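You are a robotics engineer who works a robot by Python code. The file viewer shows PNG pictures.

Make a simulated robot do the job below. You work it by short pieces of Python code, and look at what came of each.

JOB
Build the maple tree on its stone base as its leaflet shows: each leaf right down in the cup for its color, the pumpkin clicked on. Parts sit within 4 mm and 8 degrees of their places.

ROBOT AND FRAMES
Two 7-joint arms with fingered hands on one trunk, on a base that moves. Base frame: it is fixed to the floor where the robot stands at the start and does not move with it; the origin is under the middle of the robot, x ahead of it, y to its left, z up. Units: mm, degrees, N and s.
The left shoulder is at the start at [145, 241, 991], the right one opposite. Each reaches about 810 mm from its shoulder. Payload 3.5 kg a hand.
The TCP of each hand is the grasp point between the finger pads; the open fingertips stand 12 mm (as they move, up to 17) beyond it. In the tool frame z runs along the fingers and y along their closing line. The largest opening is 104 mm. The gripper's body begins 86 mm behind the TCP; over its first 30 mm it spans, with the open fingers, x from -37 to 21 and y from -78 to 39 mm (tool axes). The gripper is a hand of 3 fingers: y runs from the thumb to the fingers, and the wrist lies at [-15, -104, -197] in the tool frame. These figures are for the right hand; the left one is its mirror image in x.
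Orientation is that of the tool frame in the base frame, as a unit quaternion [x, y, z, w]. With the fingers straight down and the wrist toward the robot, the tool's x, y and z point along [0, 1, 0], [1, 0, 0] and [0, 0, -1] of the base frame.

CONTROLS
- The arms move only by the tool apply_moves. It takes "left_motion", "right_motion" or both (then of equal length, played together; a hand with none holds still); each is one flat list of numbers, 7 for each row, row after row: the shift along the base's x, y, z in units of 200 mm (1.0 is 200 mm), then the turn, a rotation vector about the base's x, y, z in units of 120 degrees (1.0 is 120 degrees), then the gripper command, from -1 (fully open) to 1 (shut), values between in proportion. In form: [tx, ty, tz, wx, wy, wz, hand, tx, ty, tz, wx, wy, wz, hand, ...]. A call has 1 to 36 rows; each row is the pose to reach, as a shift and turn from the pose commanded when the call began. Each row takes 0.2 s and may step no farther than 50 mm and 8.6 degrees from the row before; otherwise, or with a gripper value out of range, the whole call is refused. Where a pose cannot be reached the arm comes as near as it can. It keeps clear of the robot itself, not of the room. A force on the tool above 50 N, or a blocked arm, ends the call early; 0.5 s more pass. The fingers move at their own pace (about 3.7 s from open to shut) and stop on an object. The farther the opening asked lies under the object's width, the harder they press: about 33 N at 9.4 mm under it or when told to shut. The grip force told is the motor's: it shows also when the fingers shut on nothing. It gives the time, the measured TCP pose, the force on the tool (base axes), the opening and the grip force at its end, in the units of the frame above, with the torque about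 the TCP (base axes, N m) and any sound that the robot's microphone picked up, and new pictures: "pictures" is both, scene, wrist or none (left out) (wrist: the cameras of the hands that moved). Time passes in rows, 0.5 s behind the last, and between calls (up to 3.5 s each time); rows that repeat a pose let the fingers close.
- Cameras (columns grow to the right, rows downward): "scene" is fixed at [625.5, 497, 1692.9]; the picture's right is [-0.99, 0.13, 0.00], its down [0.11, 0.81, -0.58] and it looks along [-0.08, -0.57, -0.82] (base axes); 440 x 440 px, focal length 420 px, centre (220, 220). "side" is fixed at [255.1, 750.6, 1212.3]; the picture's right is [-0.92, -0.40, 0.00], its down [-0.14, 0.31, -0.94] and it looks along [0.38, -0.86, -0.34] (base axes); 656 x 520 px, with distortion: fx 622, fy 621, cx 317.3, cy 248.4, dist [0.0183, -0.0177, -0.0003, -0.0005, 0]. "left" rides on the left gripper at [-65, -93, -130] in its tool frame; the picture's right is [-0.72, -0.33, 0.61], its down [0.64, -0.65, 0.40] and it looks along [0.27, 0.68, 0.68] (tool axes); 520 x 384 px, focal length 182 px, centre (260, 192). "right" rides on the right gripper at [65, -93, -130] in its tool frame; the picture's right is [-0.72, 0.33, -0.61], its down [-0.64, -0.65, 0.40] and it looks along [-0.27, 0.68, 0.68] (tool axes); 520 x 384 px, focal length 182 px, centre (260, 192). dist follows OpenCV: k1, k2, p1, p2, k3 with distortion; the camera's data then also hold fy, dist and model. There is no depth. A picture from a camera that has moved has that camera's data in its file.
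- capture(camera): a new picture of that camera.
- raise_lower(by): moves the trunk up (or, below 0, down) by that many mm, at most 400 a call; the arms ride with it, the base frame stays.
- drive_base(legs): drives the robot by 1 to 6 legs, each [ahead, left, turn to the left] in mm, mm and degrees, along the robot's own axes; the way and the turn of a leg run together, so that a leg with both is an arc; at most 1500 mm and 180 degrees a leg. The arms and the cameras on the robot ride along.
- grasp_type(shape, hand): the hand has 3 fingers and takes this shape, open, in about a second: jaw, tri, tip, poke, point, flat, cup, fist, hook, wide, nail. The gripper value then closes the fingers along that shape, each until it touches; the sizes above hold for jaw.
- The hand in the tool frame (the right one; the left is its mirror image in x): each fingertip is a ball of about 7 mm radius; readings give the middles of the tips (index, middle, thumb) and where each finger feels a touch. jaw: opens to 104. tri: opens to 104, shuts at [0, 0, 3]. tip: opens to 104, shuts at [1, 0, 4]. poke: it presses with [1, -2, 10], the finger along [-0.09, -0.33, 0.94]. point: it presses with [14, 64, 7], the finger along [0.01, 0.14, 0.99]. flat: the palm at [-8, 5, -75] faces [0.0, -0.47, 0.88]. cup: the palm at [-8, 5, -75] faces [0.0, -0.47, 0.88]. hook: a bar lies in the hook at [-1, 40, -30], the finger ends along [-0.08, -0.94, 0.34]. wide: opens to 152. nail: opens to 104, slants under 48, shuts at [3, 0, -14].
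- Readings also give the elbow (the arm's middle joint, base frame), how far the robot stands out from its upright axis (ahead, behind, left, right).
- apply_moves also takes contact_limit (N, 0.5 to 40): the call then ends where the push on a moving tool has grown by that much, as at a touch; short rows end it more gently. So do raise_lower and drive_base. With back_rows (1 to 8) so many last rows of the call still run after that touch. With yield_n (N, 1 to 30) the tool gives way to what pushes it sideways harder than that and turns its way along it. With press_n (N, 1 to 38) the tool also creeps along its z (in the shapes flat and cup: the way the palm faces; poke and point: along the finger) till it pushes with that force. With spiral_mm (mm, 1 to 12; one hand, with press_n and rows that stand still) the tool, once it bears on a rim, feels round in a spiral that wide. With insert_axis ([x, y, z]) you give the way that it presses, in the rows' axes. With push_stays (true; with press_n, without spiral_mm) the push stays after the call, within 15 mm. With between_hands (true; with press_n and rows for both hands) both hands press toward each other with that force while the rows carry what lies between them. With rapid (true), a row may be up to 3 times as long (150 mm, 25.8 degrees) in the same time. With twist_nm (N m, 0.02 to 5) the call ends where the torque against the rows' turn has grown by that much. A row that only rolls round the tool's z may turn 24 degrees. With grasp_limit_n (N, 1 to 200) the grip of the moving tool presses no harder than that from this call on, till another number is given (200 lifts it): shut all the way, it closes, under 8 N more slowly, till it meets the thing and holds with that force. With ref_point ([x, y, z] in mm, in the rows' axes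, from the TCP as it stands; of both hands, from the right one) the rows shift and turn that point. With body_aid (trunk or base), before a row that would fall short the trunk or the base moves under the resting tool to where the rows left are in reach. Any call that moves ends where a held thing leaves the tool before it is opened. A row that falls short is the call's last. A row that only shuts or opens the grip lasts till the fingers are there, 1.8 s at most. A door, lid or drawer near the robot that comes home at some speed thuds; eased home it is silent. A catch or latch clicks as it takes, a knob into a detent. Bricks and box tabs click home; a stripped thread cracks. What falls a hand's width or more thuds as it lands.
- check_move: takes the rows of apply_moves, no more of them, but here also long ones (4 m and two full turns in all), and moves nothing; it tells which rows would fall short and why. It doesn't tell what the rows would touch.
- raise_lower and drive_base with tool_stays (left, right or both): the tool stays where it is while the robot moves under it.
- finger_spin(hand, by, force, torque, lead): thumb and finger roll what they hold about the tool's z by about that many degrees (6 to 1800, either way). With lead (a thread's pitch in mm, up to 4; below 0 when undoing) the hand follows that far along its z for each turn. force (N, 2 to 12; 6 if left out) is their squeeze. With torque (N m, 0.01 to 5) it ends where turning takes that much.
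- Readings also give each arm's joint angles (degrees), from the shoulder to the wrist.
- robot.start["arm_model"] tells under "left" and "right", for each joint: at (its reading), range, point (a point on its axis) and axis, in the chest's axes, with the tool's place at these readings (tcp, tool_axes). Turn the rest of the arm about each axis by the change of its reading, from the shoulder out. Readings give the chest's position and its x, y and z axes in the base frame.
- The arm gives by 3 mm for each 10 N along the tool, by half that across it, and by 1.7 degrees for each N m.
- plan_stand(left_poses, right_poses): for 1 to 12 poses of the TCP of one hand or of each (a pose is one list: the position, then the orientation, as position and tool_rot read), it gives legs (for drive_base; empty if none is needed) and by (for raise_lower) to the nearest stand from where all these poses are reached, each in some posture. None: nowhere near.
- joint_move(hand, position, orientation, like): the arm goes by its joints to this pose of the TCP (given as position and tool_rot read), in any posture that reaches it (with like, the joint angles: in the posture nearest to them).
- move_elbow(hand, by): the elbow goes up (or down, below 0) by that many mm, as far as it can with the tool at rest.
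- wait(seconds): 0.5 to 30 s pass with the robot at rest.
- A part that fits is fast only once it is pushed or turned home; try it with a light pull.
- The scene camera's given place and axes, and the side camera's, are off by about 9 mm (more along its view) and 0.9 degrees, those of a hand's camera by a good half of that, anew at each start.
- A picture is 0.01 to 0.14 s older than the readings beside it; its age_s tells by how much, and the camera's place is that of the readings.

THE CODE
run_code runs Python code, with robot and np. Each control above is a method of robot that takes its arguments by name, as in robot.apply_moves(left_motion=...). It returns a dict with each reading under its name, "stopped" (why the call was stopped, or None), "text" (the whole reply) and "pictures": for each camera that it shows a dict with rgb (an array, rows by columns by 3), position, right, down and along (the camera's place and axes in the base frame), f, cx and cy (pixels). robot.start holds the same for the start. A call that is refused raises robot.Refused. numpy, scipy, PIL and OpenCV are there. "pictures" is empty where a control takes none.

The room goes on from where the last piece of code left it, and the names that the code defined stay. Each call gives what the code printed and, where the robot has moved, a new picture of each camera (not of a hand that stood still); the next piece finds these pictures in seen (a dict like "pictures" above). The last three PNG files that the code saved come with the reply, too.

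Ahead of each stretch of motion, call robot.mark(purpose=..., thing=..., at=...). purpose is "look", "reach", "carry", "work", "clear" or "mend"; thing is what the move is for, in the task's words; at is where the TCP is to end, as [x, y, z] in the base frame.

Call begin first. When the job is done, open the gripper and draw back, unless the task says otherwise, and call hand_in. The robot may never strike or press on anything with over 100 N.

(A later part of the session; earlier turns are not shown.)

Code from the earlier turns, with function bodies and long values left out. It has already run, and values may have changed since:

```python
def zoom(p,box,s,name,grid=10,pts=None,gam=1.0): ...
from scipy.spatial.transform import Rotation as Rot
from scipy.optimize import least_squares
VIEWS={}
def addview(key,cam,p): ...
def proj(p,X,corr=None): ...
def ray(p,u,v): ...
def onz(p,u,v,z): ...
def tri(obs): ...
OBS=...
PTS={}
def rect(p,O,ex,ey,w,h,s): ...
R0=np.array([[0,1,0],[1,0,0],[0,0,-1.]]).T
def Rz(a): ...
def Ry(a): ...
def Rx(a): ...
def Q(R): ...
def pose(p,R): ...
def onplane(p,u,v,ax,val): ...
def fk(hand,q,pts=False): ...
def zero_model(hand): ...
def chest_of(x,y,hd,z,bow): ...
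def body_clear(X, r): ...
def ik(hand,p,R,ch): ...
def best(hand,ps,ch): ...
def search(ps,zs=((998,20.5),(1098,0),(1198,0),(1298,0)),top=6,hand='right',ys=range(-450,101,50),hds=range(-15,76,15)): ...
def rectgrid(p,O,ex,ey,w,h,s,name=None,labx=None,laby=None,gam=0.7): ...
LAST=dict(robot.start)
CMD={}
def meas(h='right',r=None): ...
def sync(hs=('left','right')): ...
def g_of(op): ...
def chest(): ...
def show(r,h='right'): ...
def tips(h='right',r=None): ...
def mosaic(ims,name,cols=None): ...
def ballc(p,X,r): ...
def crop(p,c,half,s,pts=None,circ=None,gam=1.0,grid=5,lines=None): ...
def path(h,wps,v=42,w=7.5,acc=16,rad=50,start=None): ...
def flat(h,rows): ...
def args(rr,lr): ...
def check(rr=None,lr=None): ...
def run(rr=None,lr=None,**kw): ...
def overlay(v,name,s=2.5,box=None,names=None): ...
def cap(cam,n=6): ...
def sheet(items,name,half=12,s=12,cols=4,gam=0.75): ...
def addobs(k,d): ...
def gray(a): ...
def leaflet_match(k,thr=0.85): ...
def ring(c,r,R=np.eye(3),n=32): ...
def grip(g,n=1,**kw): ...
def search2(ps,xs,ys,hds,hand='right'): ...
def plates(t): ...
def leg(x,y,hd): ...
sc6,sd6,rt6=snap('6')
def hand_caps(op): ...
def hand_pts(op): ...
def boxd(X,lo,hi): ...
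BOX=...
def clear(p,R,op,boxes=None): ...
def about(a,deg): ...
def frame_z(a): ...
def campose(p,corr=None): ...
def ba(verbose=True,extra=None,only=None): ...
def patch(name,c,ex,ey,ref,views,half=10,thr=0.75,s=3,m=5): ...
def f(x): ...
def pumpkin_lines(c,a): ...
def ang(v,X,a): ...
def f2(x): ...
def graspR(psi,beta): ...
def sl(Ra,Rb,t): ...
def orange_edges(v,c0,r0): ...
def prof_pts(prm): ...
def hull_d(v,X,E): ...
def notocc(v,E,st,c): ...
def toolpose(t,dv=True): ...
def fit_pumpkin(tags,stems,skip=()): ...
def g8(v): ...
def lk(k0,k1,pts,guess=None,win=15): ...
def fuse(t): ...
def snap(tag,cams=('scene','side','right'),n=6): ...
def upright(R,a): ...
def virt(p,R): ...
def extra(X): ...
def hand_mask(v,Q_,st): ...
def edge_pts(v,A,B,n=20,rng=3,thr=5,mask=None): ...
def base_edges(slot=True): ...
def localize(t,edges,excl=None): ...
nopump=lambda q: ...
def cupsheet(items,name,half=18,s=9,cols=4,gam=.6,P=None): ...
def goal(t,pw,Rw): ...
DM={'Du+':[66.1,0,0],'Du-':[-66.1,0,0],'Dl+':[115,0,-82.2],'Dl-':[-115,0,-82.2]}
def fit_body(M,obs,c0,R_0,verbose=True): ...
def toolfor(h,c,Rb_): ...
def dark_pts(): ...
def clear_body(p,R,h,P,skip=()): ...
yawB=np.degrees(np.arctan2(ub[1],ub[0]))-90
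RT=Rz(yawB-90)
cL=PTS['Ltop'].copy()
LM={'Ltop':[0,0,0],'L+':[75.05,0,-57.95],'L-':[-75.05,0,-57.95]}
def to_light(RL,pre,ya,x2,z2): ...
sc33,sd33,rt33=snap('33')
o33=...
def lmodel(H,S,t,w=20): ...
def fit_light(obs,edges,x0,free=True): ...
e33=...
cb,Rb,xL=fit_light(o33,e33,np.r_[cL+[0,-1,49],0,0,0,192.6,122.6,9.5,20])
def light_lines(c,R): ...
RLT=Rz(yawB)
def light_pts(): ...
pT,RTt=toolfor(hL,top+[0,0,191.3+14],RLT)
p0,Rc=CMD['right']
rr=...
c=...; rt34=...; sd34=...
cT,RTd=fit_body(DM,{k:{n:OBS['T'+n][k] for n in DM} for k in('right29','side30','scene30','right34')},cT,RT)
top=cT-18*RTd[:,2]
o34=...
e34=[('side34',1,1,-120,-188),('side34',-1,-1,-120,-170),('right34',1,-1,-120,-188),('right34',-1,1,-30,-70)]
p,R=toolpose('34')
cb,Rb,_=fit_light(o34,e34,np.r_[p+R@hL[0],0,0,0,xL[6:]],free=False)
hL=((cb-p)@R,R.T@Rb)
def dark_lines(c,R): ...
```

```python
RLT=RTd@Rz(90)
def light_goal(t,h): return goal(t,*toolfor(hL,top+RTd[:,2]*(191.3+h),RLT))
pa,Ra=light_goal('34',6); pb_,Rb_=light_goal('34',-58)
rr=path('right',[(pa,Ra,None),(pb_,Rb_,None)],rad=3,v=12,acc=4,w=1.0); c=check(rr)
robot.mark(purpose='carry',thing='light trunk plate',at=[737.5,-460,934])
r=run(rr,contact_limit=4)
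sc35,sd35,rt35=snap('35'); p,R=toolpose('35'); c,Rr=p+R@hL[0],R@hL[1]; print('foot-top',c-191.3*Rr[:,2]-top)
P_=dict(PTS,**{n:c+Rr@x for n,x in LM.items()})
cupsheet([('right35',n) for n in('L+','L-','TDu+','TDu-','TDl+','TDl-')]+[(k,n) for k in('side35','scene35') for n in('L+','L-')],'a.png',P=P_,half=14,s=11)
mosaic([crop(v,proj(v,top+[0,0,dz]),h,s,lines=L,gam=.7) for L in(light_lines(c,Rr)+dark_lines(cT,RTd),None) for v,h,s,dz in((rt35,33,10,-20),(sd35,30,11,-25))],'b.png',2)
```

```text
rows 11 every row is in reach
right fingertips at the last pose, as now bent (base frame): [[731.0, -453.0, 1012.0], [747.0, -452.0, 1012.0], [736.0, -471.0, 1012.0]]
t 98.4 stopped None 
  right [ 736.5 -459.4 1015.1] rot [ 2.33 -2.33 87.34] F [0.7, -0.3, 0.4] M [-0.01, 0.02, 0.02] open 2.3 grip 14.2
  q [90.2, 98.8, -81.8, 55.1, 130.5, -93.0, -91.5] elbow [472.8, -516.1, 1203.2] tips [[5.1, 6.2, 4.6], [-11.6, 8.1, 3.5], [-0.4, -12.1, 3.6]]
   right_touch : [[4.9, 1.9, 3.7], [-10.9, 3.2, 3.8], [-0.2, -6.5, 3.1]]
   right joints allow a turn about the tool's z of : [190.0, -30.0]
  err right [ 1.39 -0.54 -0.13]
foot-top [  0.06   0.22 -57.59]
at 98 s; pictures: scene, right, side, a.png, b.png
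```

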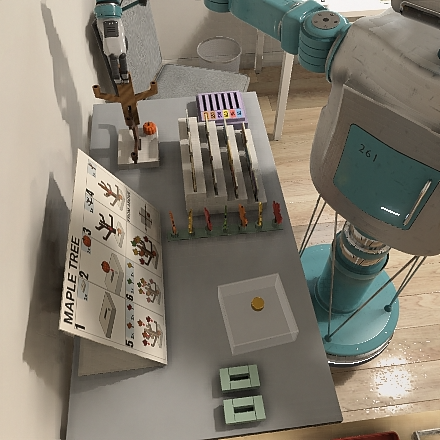

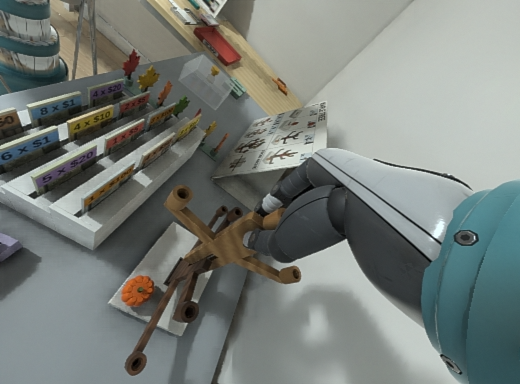

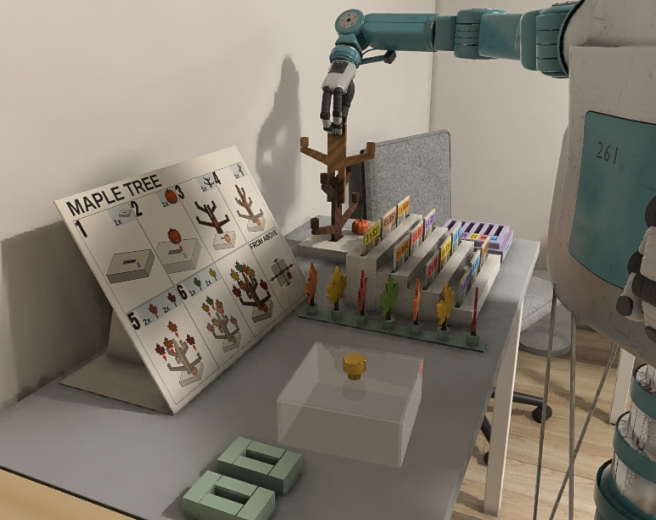

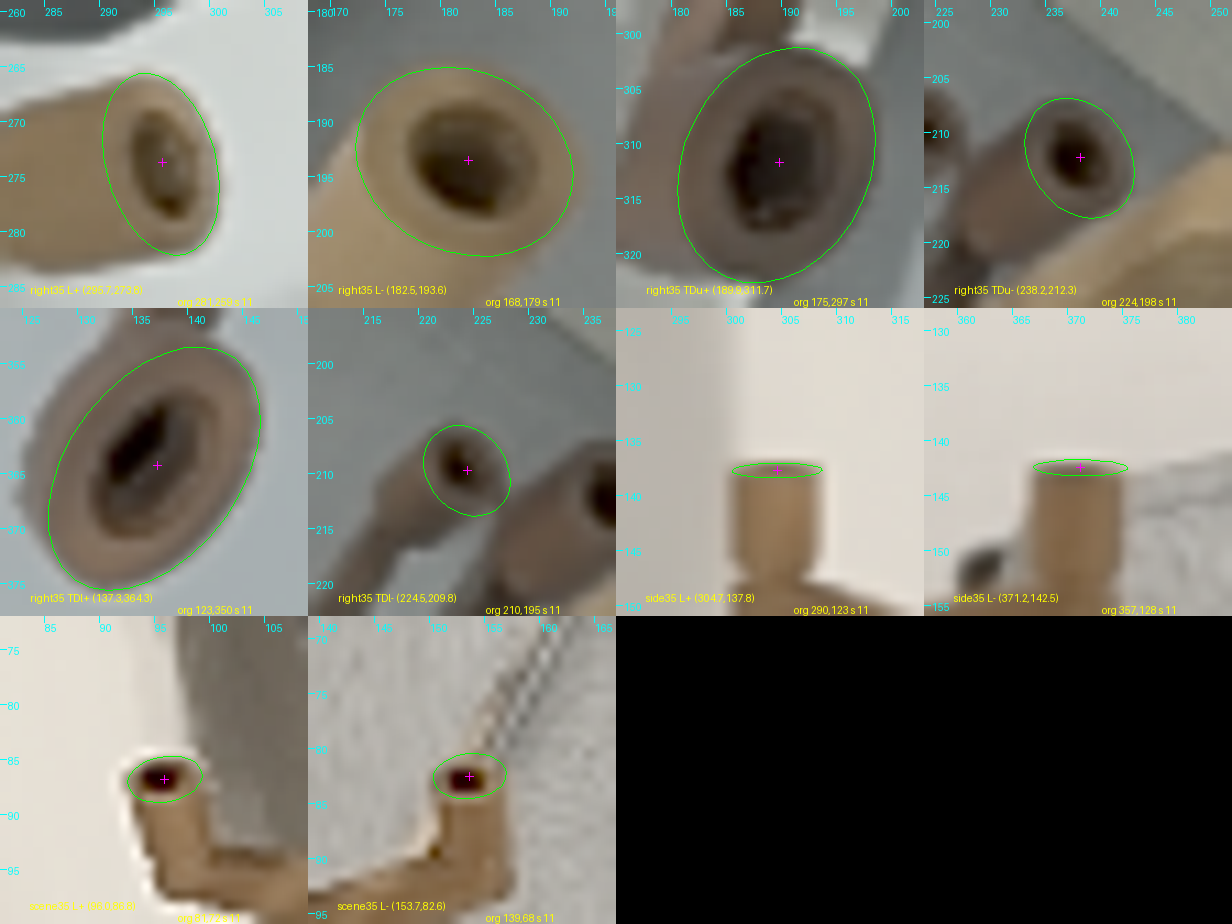

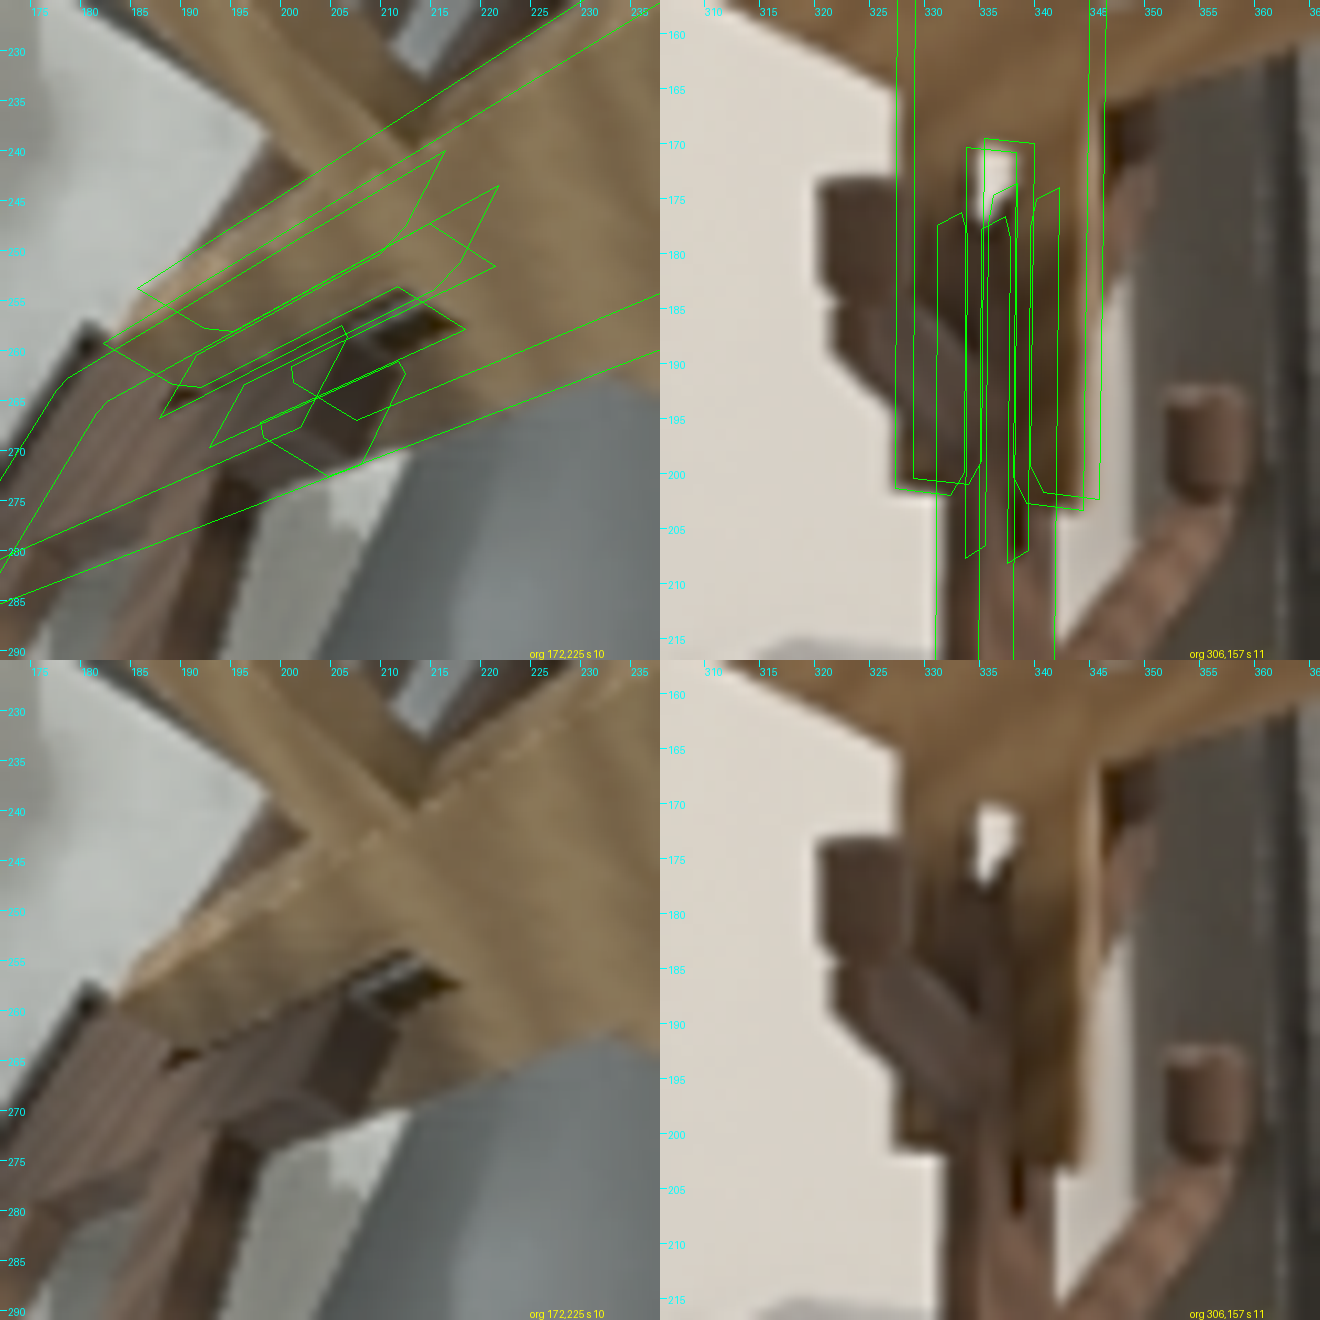

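```python
pe,Re=light_goal('35',-145); p0,Rc=CMD['right']; pe=pe+[-.4,0,0]; L=p0[2]-pe[2]
ds=[3,7,10,13,16,20]+list(np.arange(25,76,5))+[78,80,82,84,86,L]
rows=[(p0+(pe-p0)*np.array([min(1,d/10),min(1,d/10),d/L]),Rc,1.0) for d in ds]
robot.mark(purpose='work',thing='light trunk plate',at=[736,-459.5,933])
r=run(rows,contact_limit=6); CMD['right']=(CMD['right'][0],Rc)
sc36,sd36,rt36=snap('36'); p,R=toolpose('36'); c,Rr=p+R@hL[0],R@hL[1]; print('foot-top',c-191.3*Rr[:,2]-top,'foot z',(c-191.3*Rr[:,2])[2])
P_=dict(PTS,**{n:c+Rr@x for n,x in LM.items()})
cupsheet([('right36',n) for n in('L+','L-','TDu+','TDu-','TDl+','TDl-')]+[(k,n) for k in('side36','scene36') for n in('L+','L-')],'a.png',P=P_,half=14,s=11)
mosaic([crop(v,proj(v,top+[0,0,dz]),h,s,lines=L,gam=.7) for L in(light_lines(c,Rr),None) for v,h,s,dz in((rt36,55,6,-60),(sd36,55,6,-60))],'b.png',2)
```

```text
t 103.5 stopped stopped in row 23 (right hand): the force on the tool changed by as much as was asked; the commanded pose now lies on the row's line, as far along as the tool got 
  right [ 736.8 -459.6  933.5] rot [ 2.42 -2.24 87.34] F [-0.4, -0.2, 1.1] M [-0.03, 0.0, -0.01] open 2.5 grip 14.5
  q [84.1, 96.1, -97.0, 52.6, 144.3, -81.5, -103.6] elbow [482.4, -511.6, 1191.7] tips [[5.1, 6.2, 4.6], [-11.5, 6.8, 3.0], [-0.4, -12.1, 3.6]]
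   right_touch : [[5.1, 2.4, 4.1], [-11.1, 1.9, 2.2], [-0.3, -6.8, 2.9]]
   right joints allow a turn about the tool's z of : [80.0, -40.0]
   stopped in row 23 (right hand) : the force on the tool changed by as much as was asked; the commanded pose now lies on the row's line, as far along as the tool got
  err right [ 1.63 -0.73  5.69]
foot-top [   0.71    1.49 -139.  ] foot z 779.1652811469373
at 104 s; pictures: scene, right, side, a.png, b.png
```

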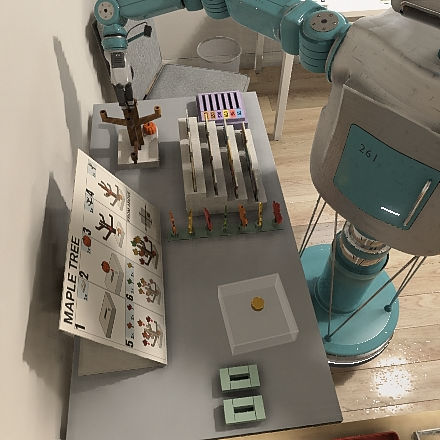

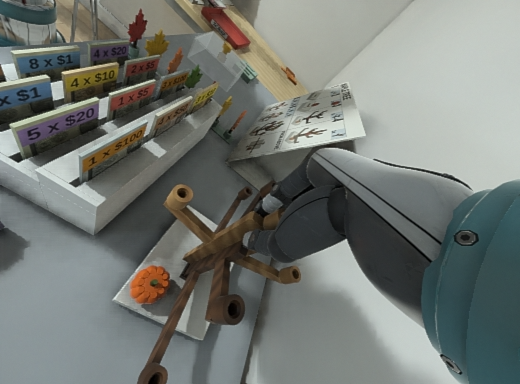

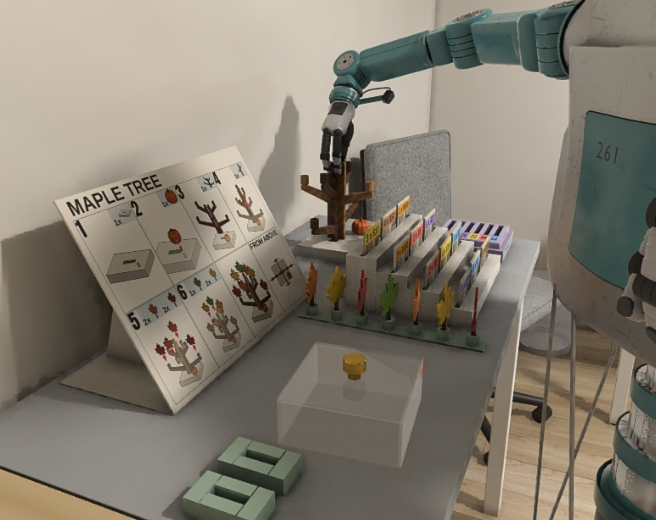

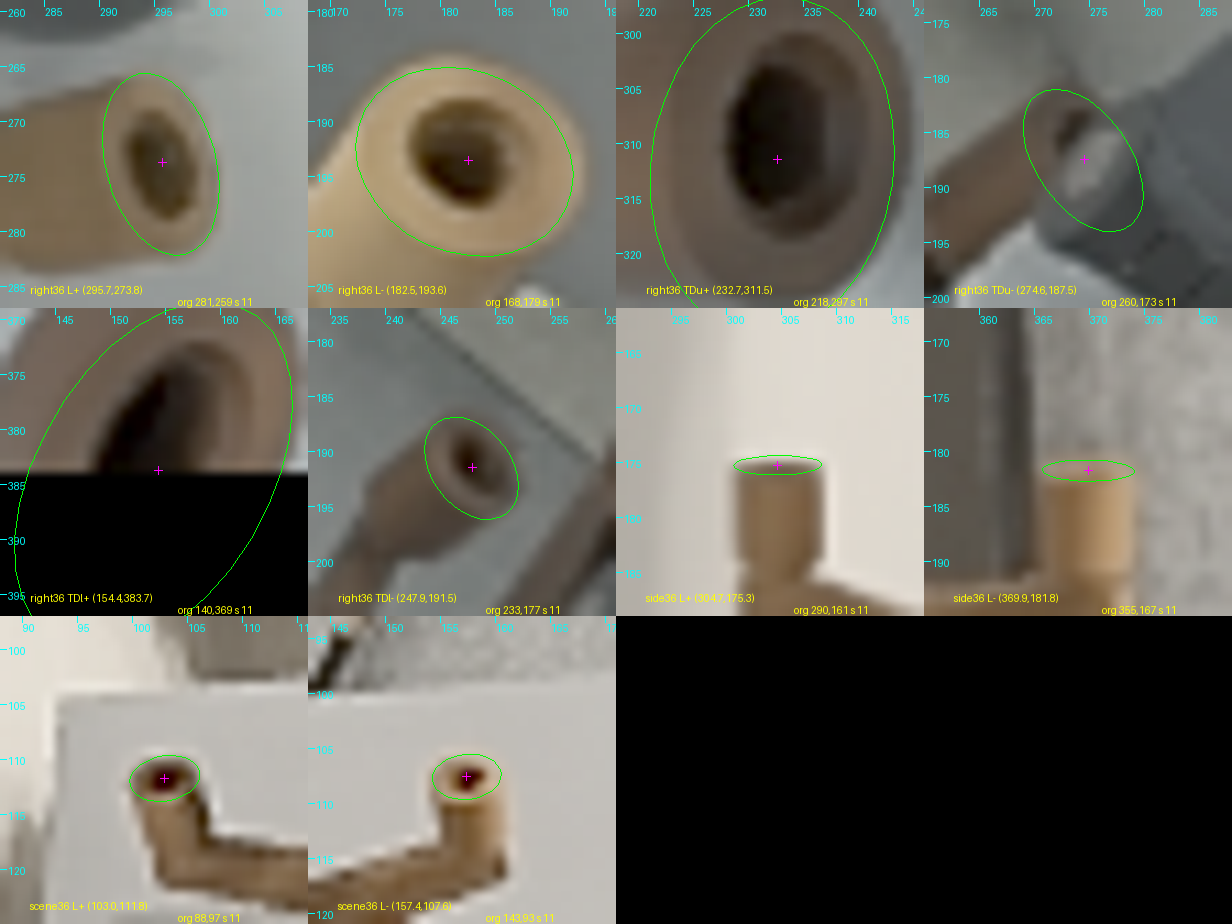

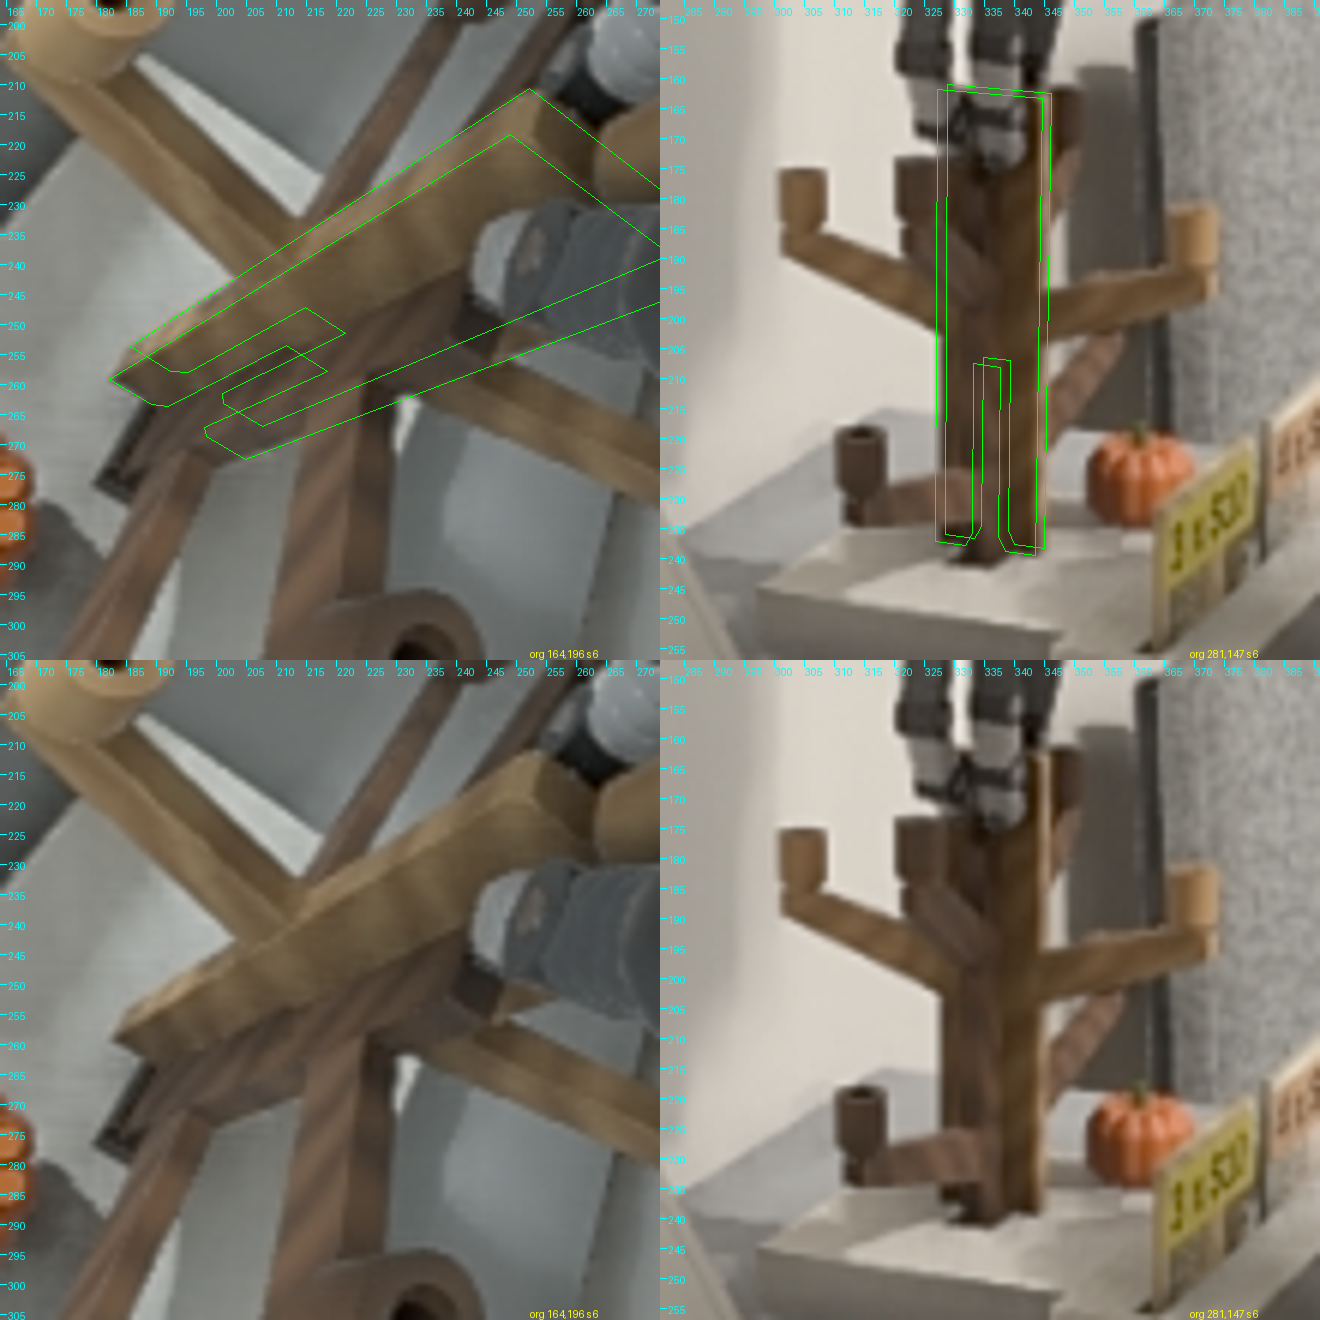

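```python
robot.mark(purpose='clear',thing='light trunk plate',at=[737,-460,1010])
p0,Rc=CMD['right']; r=run([(p0+[0,0,1],Rc,g_of(30)),(p0+[0,0,1],Rc,g_of(30))])
if r['right_opening']<27: r=grip(g_of(30),1)
sc37,sd37,rt37=snap('37')
zoom(sd37,(295,255,490,350),7,'a.png',gam=.7,grid=5)
zoom(sc37,(160,195,290,245),10,'b.png',gam=.7,grid=5)
zoom(rt6,(125,165,275,345),7,'c.png',gam=.7,grid=5)
```

```text
t 104.4 stopped None 
  right [ 736.8 -459.6  933.5] rot [ 2.42 -2.42 87.22] F [-0.1, 0.8, -0.2] M [0.01, 0.0, -0.02] open 8.6 grip 0.0
  q [84.1, 96.1, -96.9, 52.7, 144.2, -81.5, -103.5] elbow [482.4, -511.6, 1191.7] tips [[4.9, 10.0, 5.2], [-11.2, 10.9, 4.0], [-1.1, -16.3, 3.0]]
   right joints allow a turn about the tool's z of : [80.0, -30.0]
  err right [ 0.  0. -1.]
t 104.9 stopped None 
  right [ 736.8 -459.6  933.5] rot [ 2.42 -2.42 87.22] F [-0.3, -0.6, 0.4] M [0.02, 0.02, 0.01] open 27.0 grip 0.0
  q [84.1, 96.1, -96.9, 52.7, 144.3, -81.5, -103.5] elbow [482.4, -511.6, 1191.7] tips [[6.2, 22.4, 5.0], [-12.1, 22.2, 4.0], [0.6, -23.0, 2.4]]
   left_mean force : [0.39, -0.5, -0.05]
   right_mean force : [-0.06, -0.12, 0.17]
   right joints allow a turn about the tool's z of : [80.0, -30.0]
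  err right [ 0.  0. -1.]
at 105 s; pictures: scene, right, side, a.png, b.png, c.png
```

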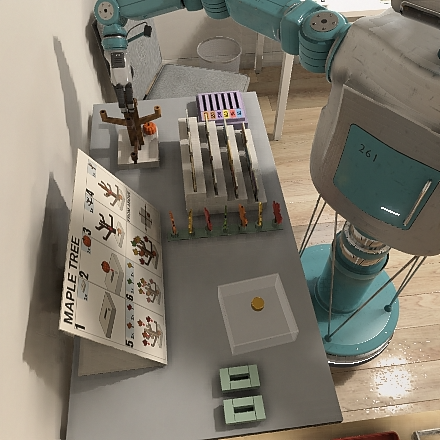

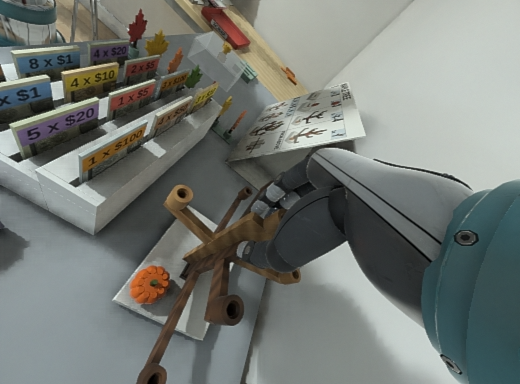

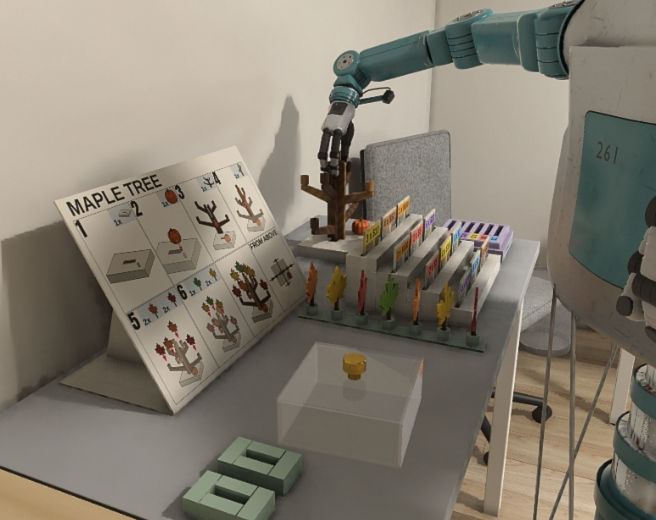

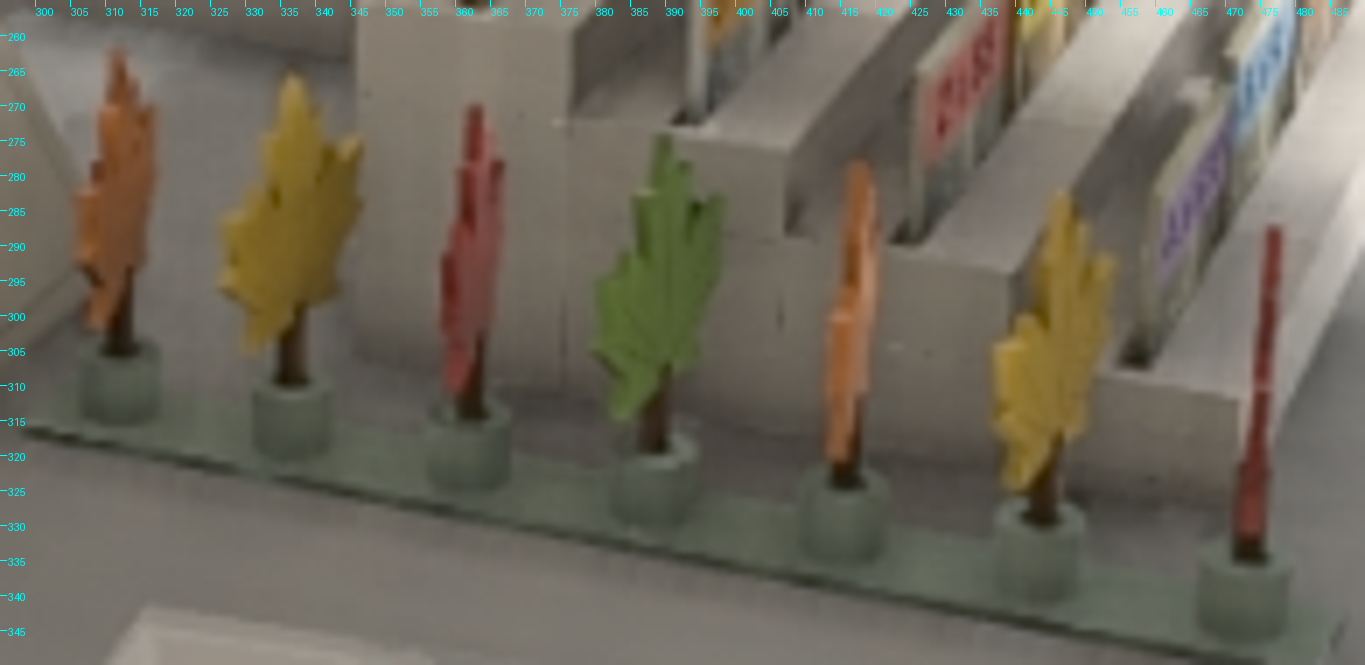

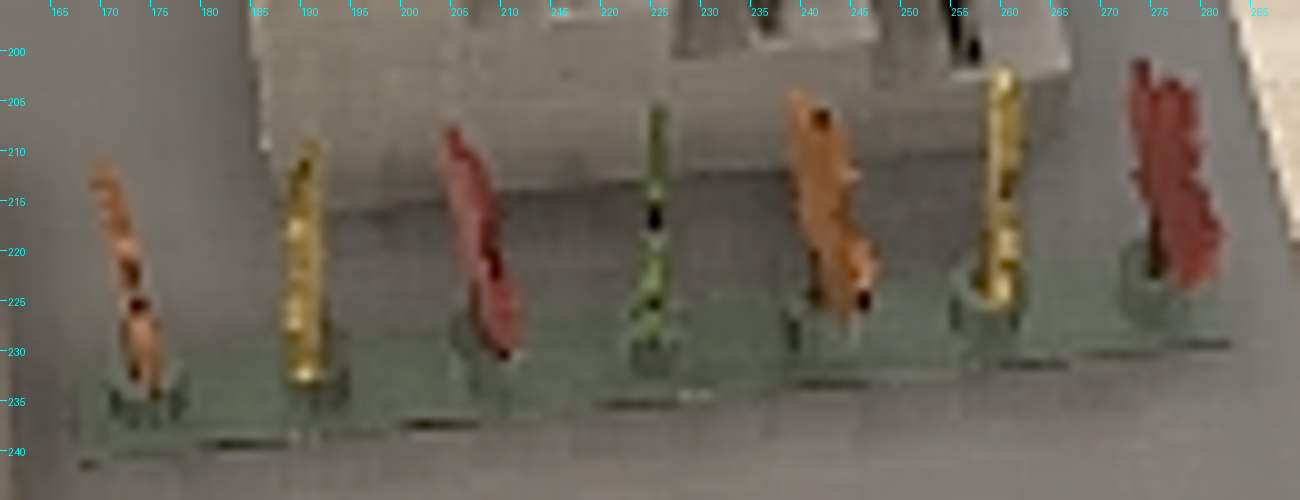

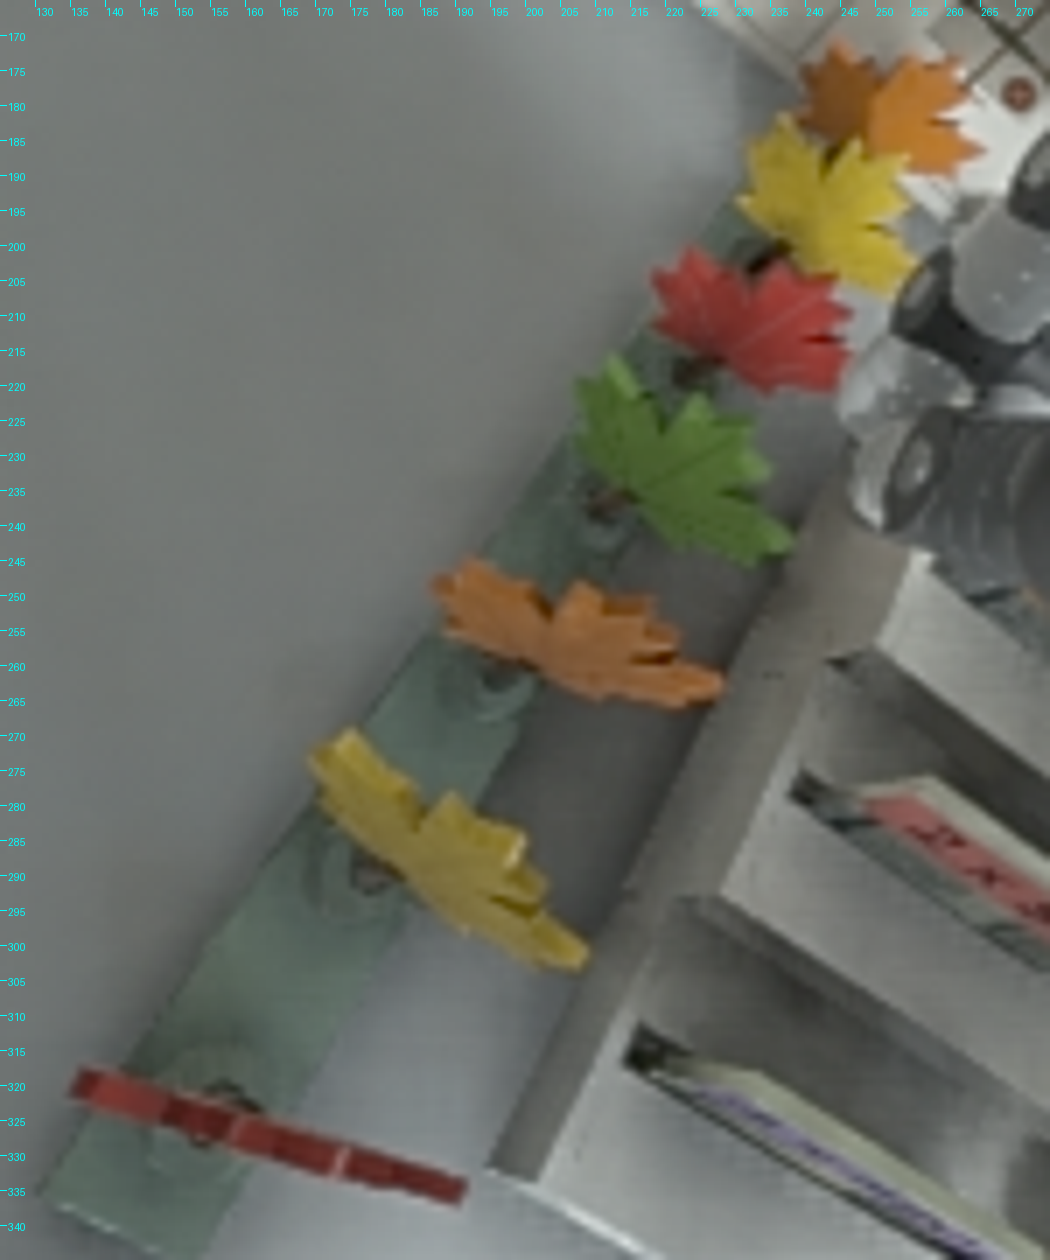

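```python
LV=['O1','Y1','R1','G','O2','Y2','R2']
N_=None
LO={'side37':{'c':[(312.1,304.9),(336.7,309.7),(362.3,314.3),(388.4,318.9),(415.7,324),(443.9,329),(473,334.3)],
 'tip':[(311.9,261.9),(337,265.3),(363,269.9),(389.9,274.1),(417.9,278.1),(446.7,282.4),(476.9,287.4)],
 'r':[(317,269.9),(346.1,274.4),(366.4,277.9),(397.6,283),N_,(453.3,291.6),N_],
 'l':[(307,281.6),(327.6,285.6),N_,(381.1,295.9),(414.7,300.1),(438.3,304.7),(475.3,310.4)]},
 'right6':{'c':[N_,N_,(223.6,219),(211.4,237.9),(196.4,262.4),(177.1,290.4),N_],
 'tip':[(262.4,173.6),(254.7,187.1),(244.7,204.4),(232.9,224.6),(217.9,251.1),(199.4,285),(173.6,331.1)],
 'l':[(244.7,171.1),(237.1,181.3),(223.6,200.3),(212.7,216),(191.9,245.3),(174.4,270.4),N_],
 'r':[(265.9,186.4),(256.4,202.9),N_,(238.4,242.6),(229,263.1),(208.7,301.9),(191.3,335.3)]},
 'scene37':{'r':[(169.8,210.7),(191.3,208.8),(205,207.3),(226,205.3),(239.8,204),(260.3,201.8),(274,201)]}}
def unp(x):
    c=[x[:3]+i*np.r_[x[3:5],0] for i in range(7)]; M={'c':np.zeros(3),'tip':np.array([0,0,x[5]]),'l':np.array([0,x[6],x[7]]),'r':np.array([0,-x[6],x[7]])}
    return c,M,[Rz(x[8+3*i])@Ry(x[9+3*i])@Rx(x[10+3*i]) for i in range(7)]
def f(x):
    c,M,Rs=unp(x); o=[proj(VIEWS[k],c[i]+Rs[i]@M[n])-q for k,d in LO.items() for n,L in d.items() for i,q in enumerate(L) if q]
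    return np.r_[np.concatenate(o),x[9::3]*.15,x[10::3]*.15]
s=least_squares(f,np.r_[640,-128,772,-44,.5,72,30,52,np.zeros(21)],loss='soft_l1',f_scale=.5); print(s.x[:8],np.std(s.fun)); 
cs,LFM,Rs=unp(s.x); LEAF={n:(cs[i],Rs[i]) for i,n in enumerate(LV)}
for i,n in enumerate(LV): print(n,cs[i],s.x[8+3*i:11+3*i])
ims=[]
for k,n,sg in(('right6','Y1',-1),('right6','G',-1),('right37','R2',1),('side37','Y1',-1),('right37','Y2',1),('left2','Y1',-1)):
    c,R=LEAF[n]; im=rectgrid(VIEWS[k],c+R@[2*sg,40,85],-R[:,1],-R[:,2],80,110,5); ims.append(im)
mosaic(ims,'a.png',3)
```

```text
[ 653.38 -133.87  769.53  -45.21    0.58   78.33   29.24   53.58] 0.37764229633965246
O1 [ 653.38 -133.87  769.53] [ 7.79 -0.32  0.42]
Y1 [ 608.17 -133.28  769.53] [-10.36  -0.1   -0.12]
R1 [ 562.96 -132.7   769.53] [ 6.53  0.18 -0.21]
G [ 517.75 -132.12  769.53] [-10.05   0.27  -0.58]
O2 [ 472.54 -131.53  769.53] [ 7.56  0.69 -0.24]
Y2 [ 427.33 -130.95  769.53] [-9.87  0.91 -0.29]
R2 [ 382.12 -130.36  769.53] [9.02 0.87 0.12]
at 105 s; pictures: a.png
```

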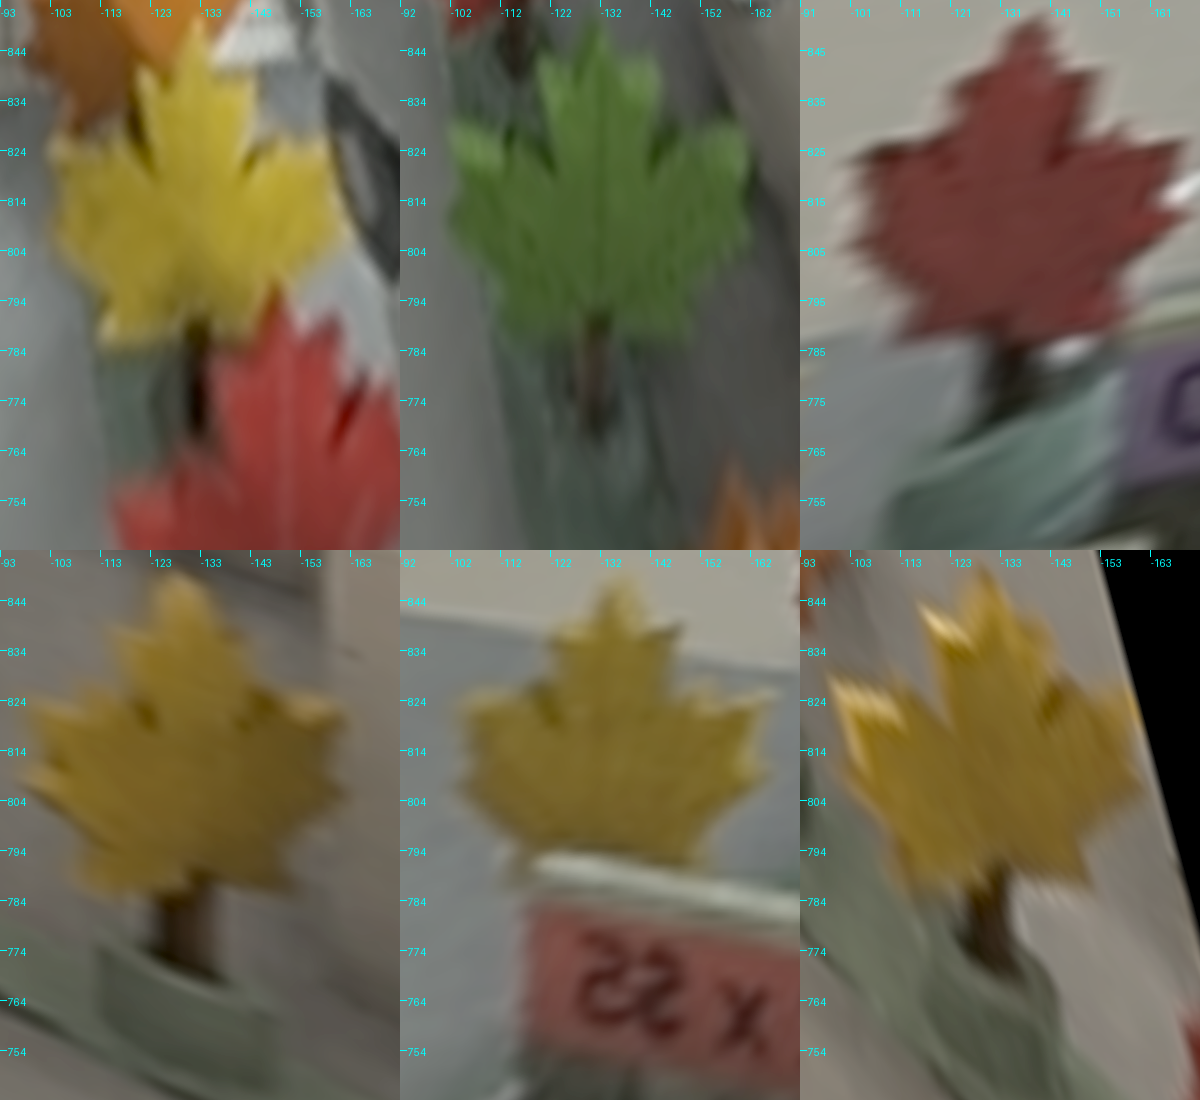

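```python
cLT=top+RTd[:,2]*(191.3-139.5)
CUP={'rR':PTS['TDl+'],'rL':PTS['TDl-'],'yR':PTS['TDu+'],'yL':PTS['TDu-'],'oF':cLT+RLT@LM['L+'],'oN':cLT+RLT@LM['L-'],'g':cLT}
ps=[]
for n in('R2','Y2','O2','G','O1'):
    c,R=LEAF[n]; yw=Rot.from_matrix(R).as_euler('ZYX',degrees=True)[0]
    ps+=[pose(c+[0,0,45],Rz(yw)@R0),pose(c+[0,0,150],Rz(yw)@R0)]
for n,c in CUP.items(): ps+=[pose(c+[0,0,42],R0),pose(c+[0,0,100],R0)]
o=search2(ps,range(-25,126,25),range(-475,-124,25),range(0,66,5)); print(o[:25])
print(CUP)
```

```text
[(26.4, -25, -350, 35), (26.2, 0, -425, 45), (26.1, 0, -375, 40), (25.6, 0, -400, 40), (25.5, 0, -350, 35), (25.2, -25, -350, 40), (25.2, -25, -375, 45), (25.2, -25, -400, 45), (25.1, 0, -325, 30), (25.0, 0, -300, 25), (25.0, 0, -375, 35), (24.9, -25, -425, 50), (24.8, -25, -325, 35), (24.5, 0, -325, 35), (24.5, -25, -375, 40), (24.3, 0, -350, 40), (24.3, 0, -400, 45), (24.2, 25, -350, 35), (24.1, -25, -475, 60), (23.8, 0, -450, 50), (23.5, 0, -300, 30), (23.4, 0, -350, 30), (23.4, -25, -400, 55), (23.3, -25, -475, 55), (23.1, 25, -325, 30)]
{'rR': array([ 737.34, -577.24,  854.04]), 'rL': array([ 740.41, -347.27,  854.11]), 'yR': array([ 737.67, -528.33,  936.11]), 'yL': array([ 739.71, -395.96,  936.03]), 'oF': array([ 813.76, -463.22,  912.26]), 'oN': array([ 663.68, -461.08,  911.78]), 'g': array([ 738.54, -462.11,  969.97])}
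at 105 s; pictures: none, as the robot has not moved
```

```python
BOX['ltop']=([717,-472,777],[760,-452,971]); BOX['larms']=([654,-473,777],[823,-451,913]); BOX['leaves']=([370,-165,752],[662,-100,849])
x0,y0,h0=LAST['robot x, y, heading']; NS=(0,-350,35)
def eq(p,R):
    D=Rz(h0-NS[2]); return D@(np.array(p,float)-[NS[0],NS[1],0])+[x0,y0,0],D@R
p0,Rc=CMD['right']
w1=[(p0+[0,0,90],Rz(84)@R0,None),([690,-235,1005],Rz(15)@R0,None)]
def yawof(n): return Rot.from_matrix(LEAF[n][1]).as_euler('ZYX',degrees=True)[0]
for n,cn in(('R1','rL'),('R2','rR'),('O1','oF'),('G','g')):
    c=LEAF[n][0];Rl=Rz(yawof(n))@R0
    seq=[([690,-235,1005],Rz(15)@R0),(c+[0,0,200],Rl),(c+[0,0,45],Rl),(c+[0,0,200],Rl),(CUP[cn]+[0,0,130],R0),(CUP[cn]+[0,0,42],R0)]
    rr=path('right',w1+[(*eq(a,b),None) for a,b in seq],rad=[40,1,20,1,40,20,1],v=60,w=11,acc=200)
    print(n,len(rr),robot.check_move(**args(rr,None))['text'].split('\n')[0][:200])
rr=path('right',w1,rad=35,v=44); print(sorted(clear(a[0],a[1],28)[0] for a in rr[3:])[:3],np.array([a[0] for a in rr[:5]])); c=check(rr)
```

```text
R1 26 every row is in reach
R2 34 every row is in reach
O1 27 every row is in reach
G 29 every row is in reach
[(38.7, 'ltop', 6), (40.8, 'ltop', 6), (51.1, 'ltop', 6)] [[ 736.8  -459.6   942.94]
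 [ 736.8  -459.6   966.63]
 [ 736.34 -457.37 1004.9 ]
 [ 732.79 -440.36 1020.65]
 [ 728.26 -418.63 1020.94]]
rows 14 every row is in reach
right fingertips at the last pose, as now bent (base frame): [[709.0, -223.0, 1000.0], [714.0, -241.0, 1001.0], [667.0, -241.0, 1001.0]]
at 105 s; pictures: scene, side
```

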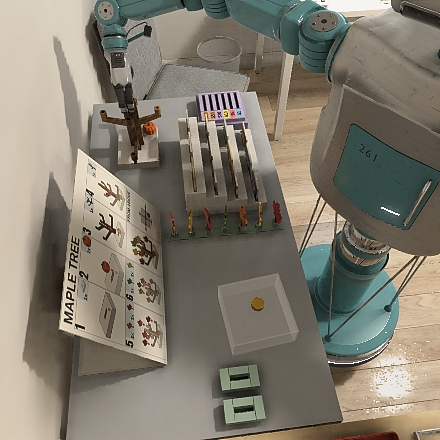

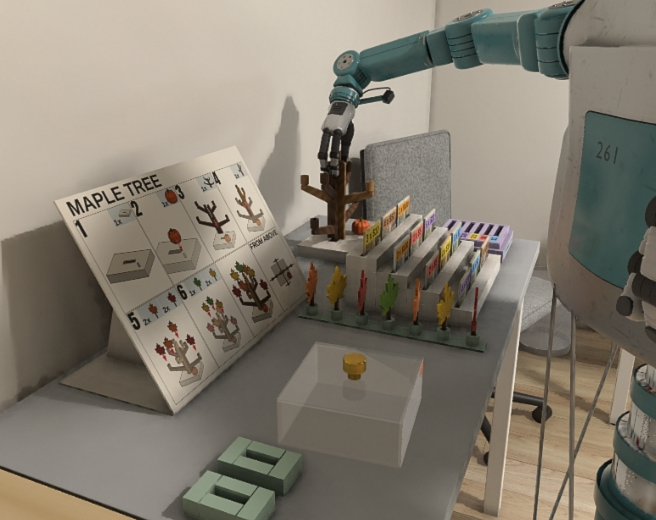

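```python
robot.mark(purpose='reach',thing='red leaf',at=[563,-133,814])
r=run(rr)
if not r['stopped']:
    r=robot.drive_base(legs=[leg(*NS)],tool_stays='right'); show(r); print(r['robot x, y, heading']); sync()
sc38,sd38,rt38=snap('38')
P_=dict(CUP)
cupsheet([(k,n) for k in('side38','scene38') for n in CUP]+[('right37','oN'),('right37','oF')],'a.png',P=P_,half=12,s=13)
```

```text
t 108.2 stopped None 
  right [ 689.1 -234.3 1004.1] rot [ 0.33  0.   14.95] F [-0.7, -0.3, -0.4] M [0.01, -0.02, 0.02] open 30.2 grip 0.0
  q [68.7, 102.5, -63.3, 131.4, 61.1, -64.0, 62.1] elbow [461.6, -522.8, 1222.6] tips [[5.6, 21.7, 3.8], [-11.1, 22.4, 2.9], [0.6, -23.0, 2.4]]
   right joints allow a turn about the tool's z of : [60.0, -220.0]
  err right [-0.9  0.7 -0.9]
t 113.9 stopped None 
  right [ 690.3 -231.6 1004. ] rot [-0.24 -0.41 14.95] F [0.5, 0.1, -1.0] M [0.01, 0.01, -0.01] open 30.2 grip 0.0
  q [81.4, 43.0, -63.7, 86.8, 45.1, -84.2, 57.3] elbow [494.5, -527.2, 1139.6] tips [[5.6, 21.7, 3.8], [-11.1, 22.4, 2.9], [0.6, -23.0, 2.4]]
[1.2, -348.0, 35.1]
at 114 s; pictures: scene, right, left, side, a.png
```

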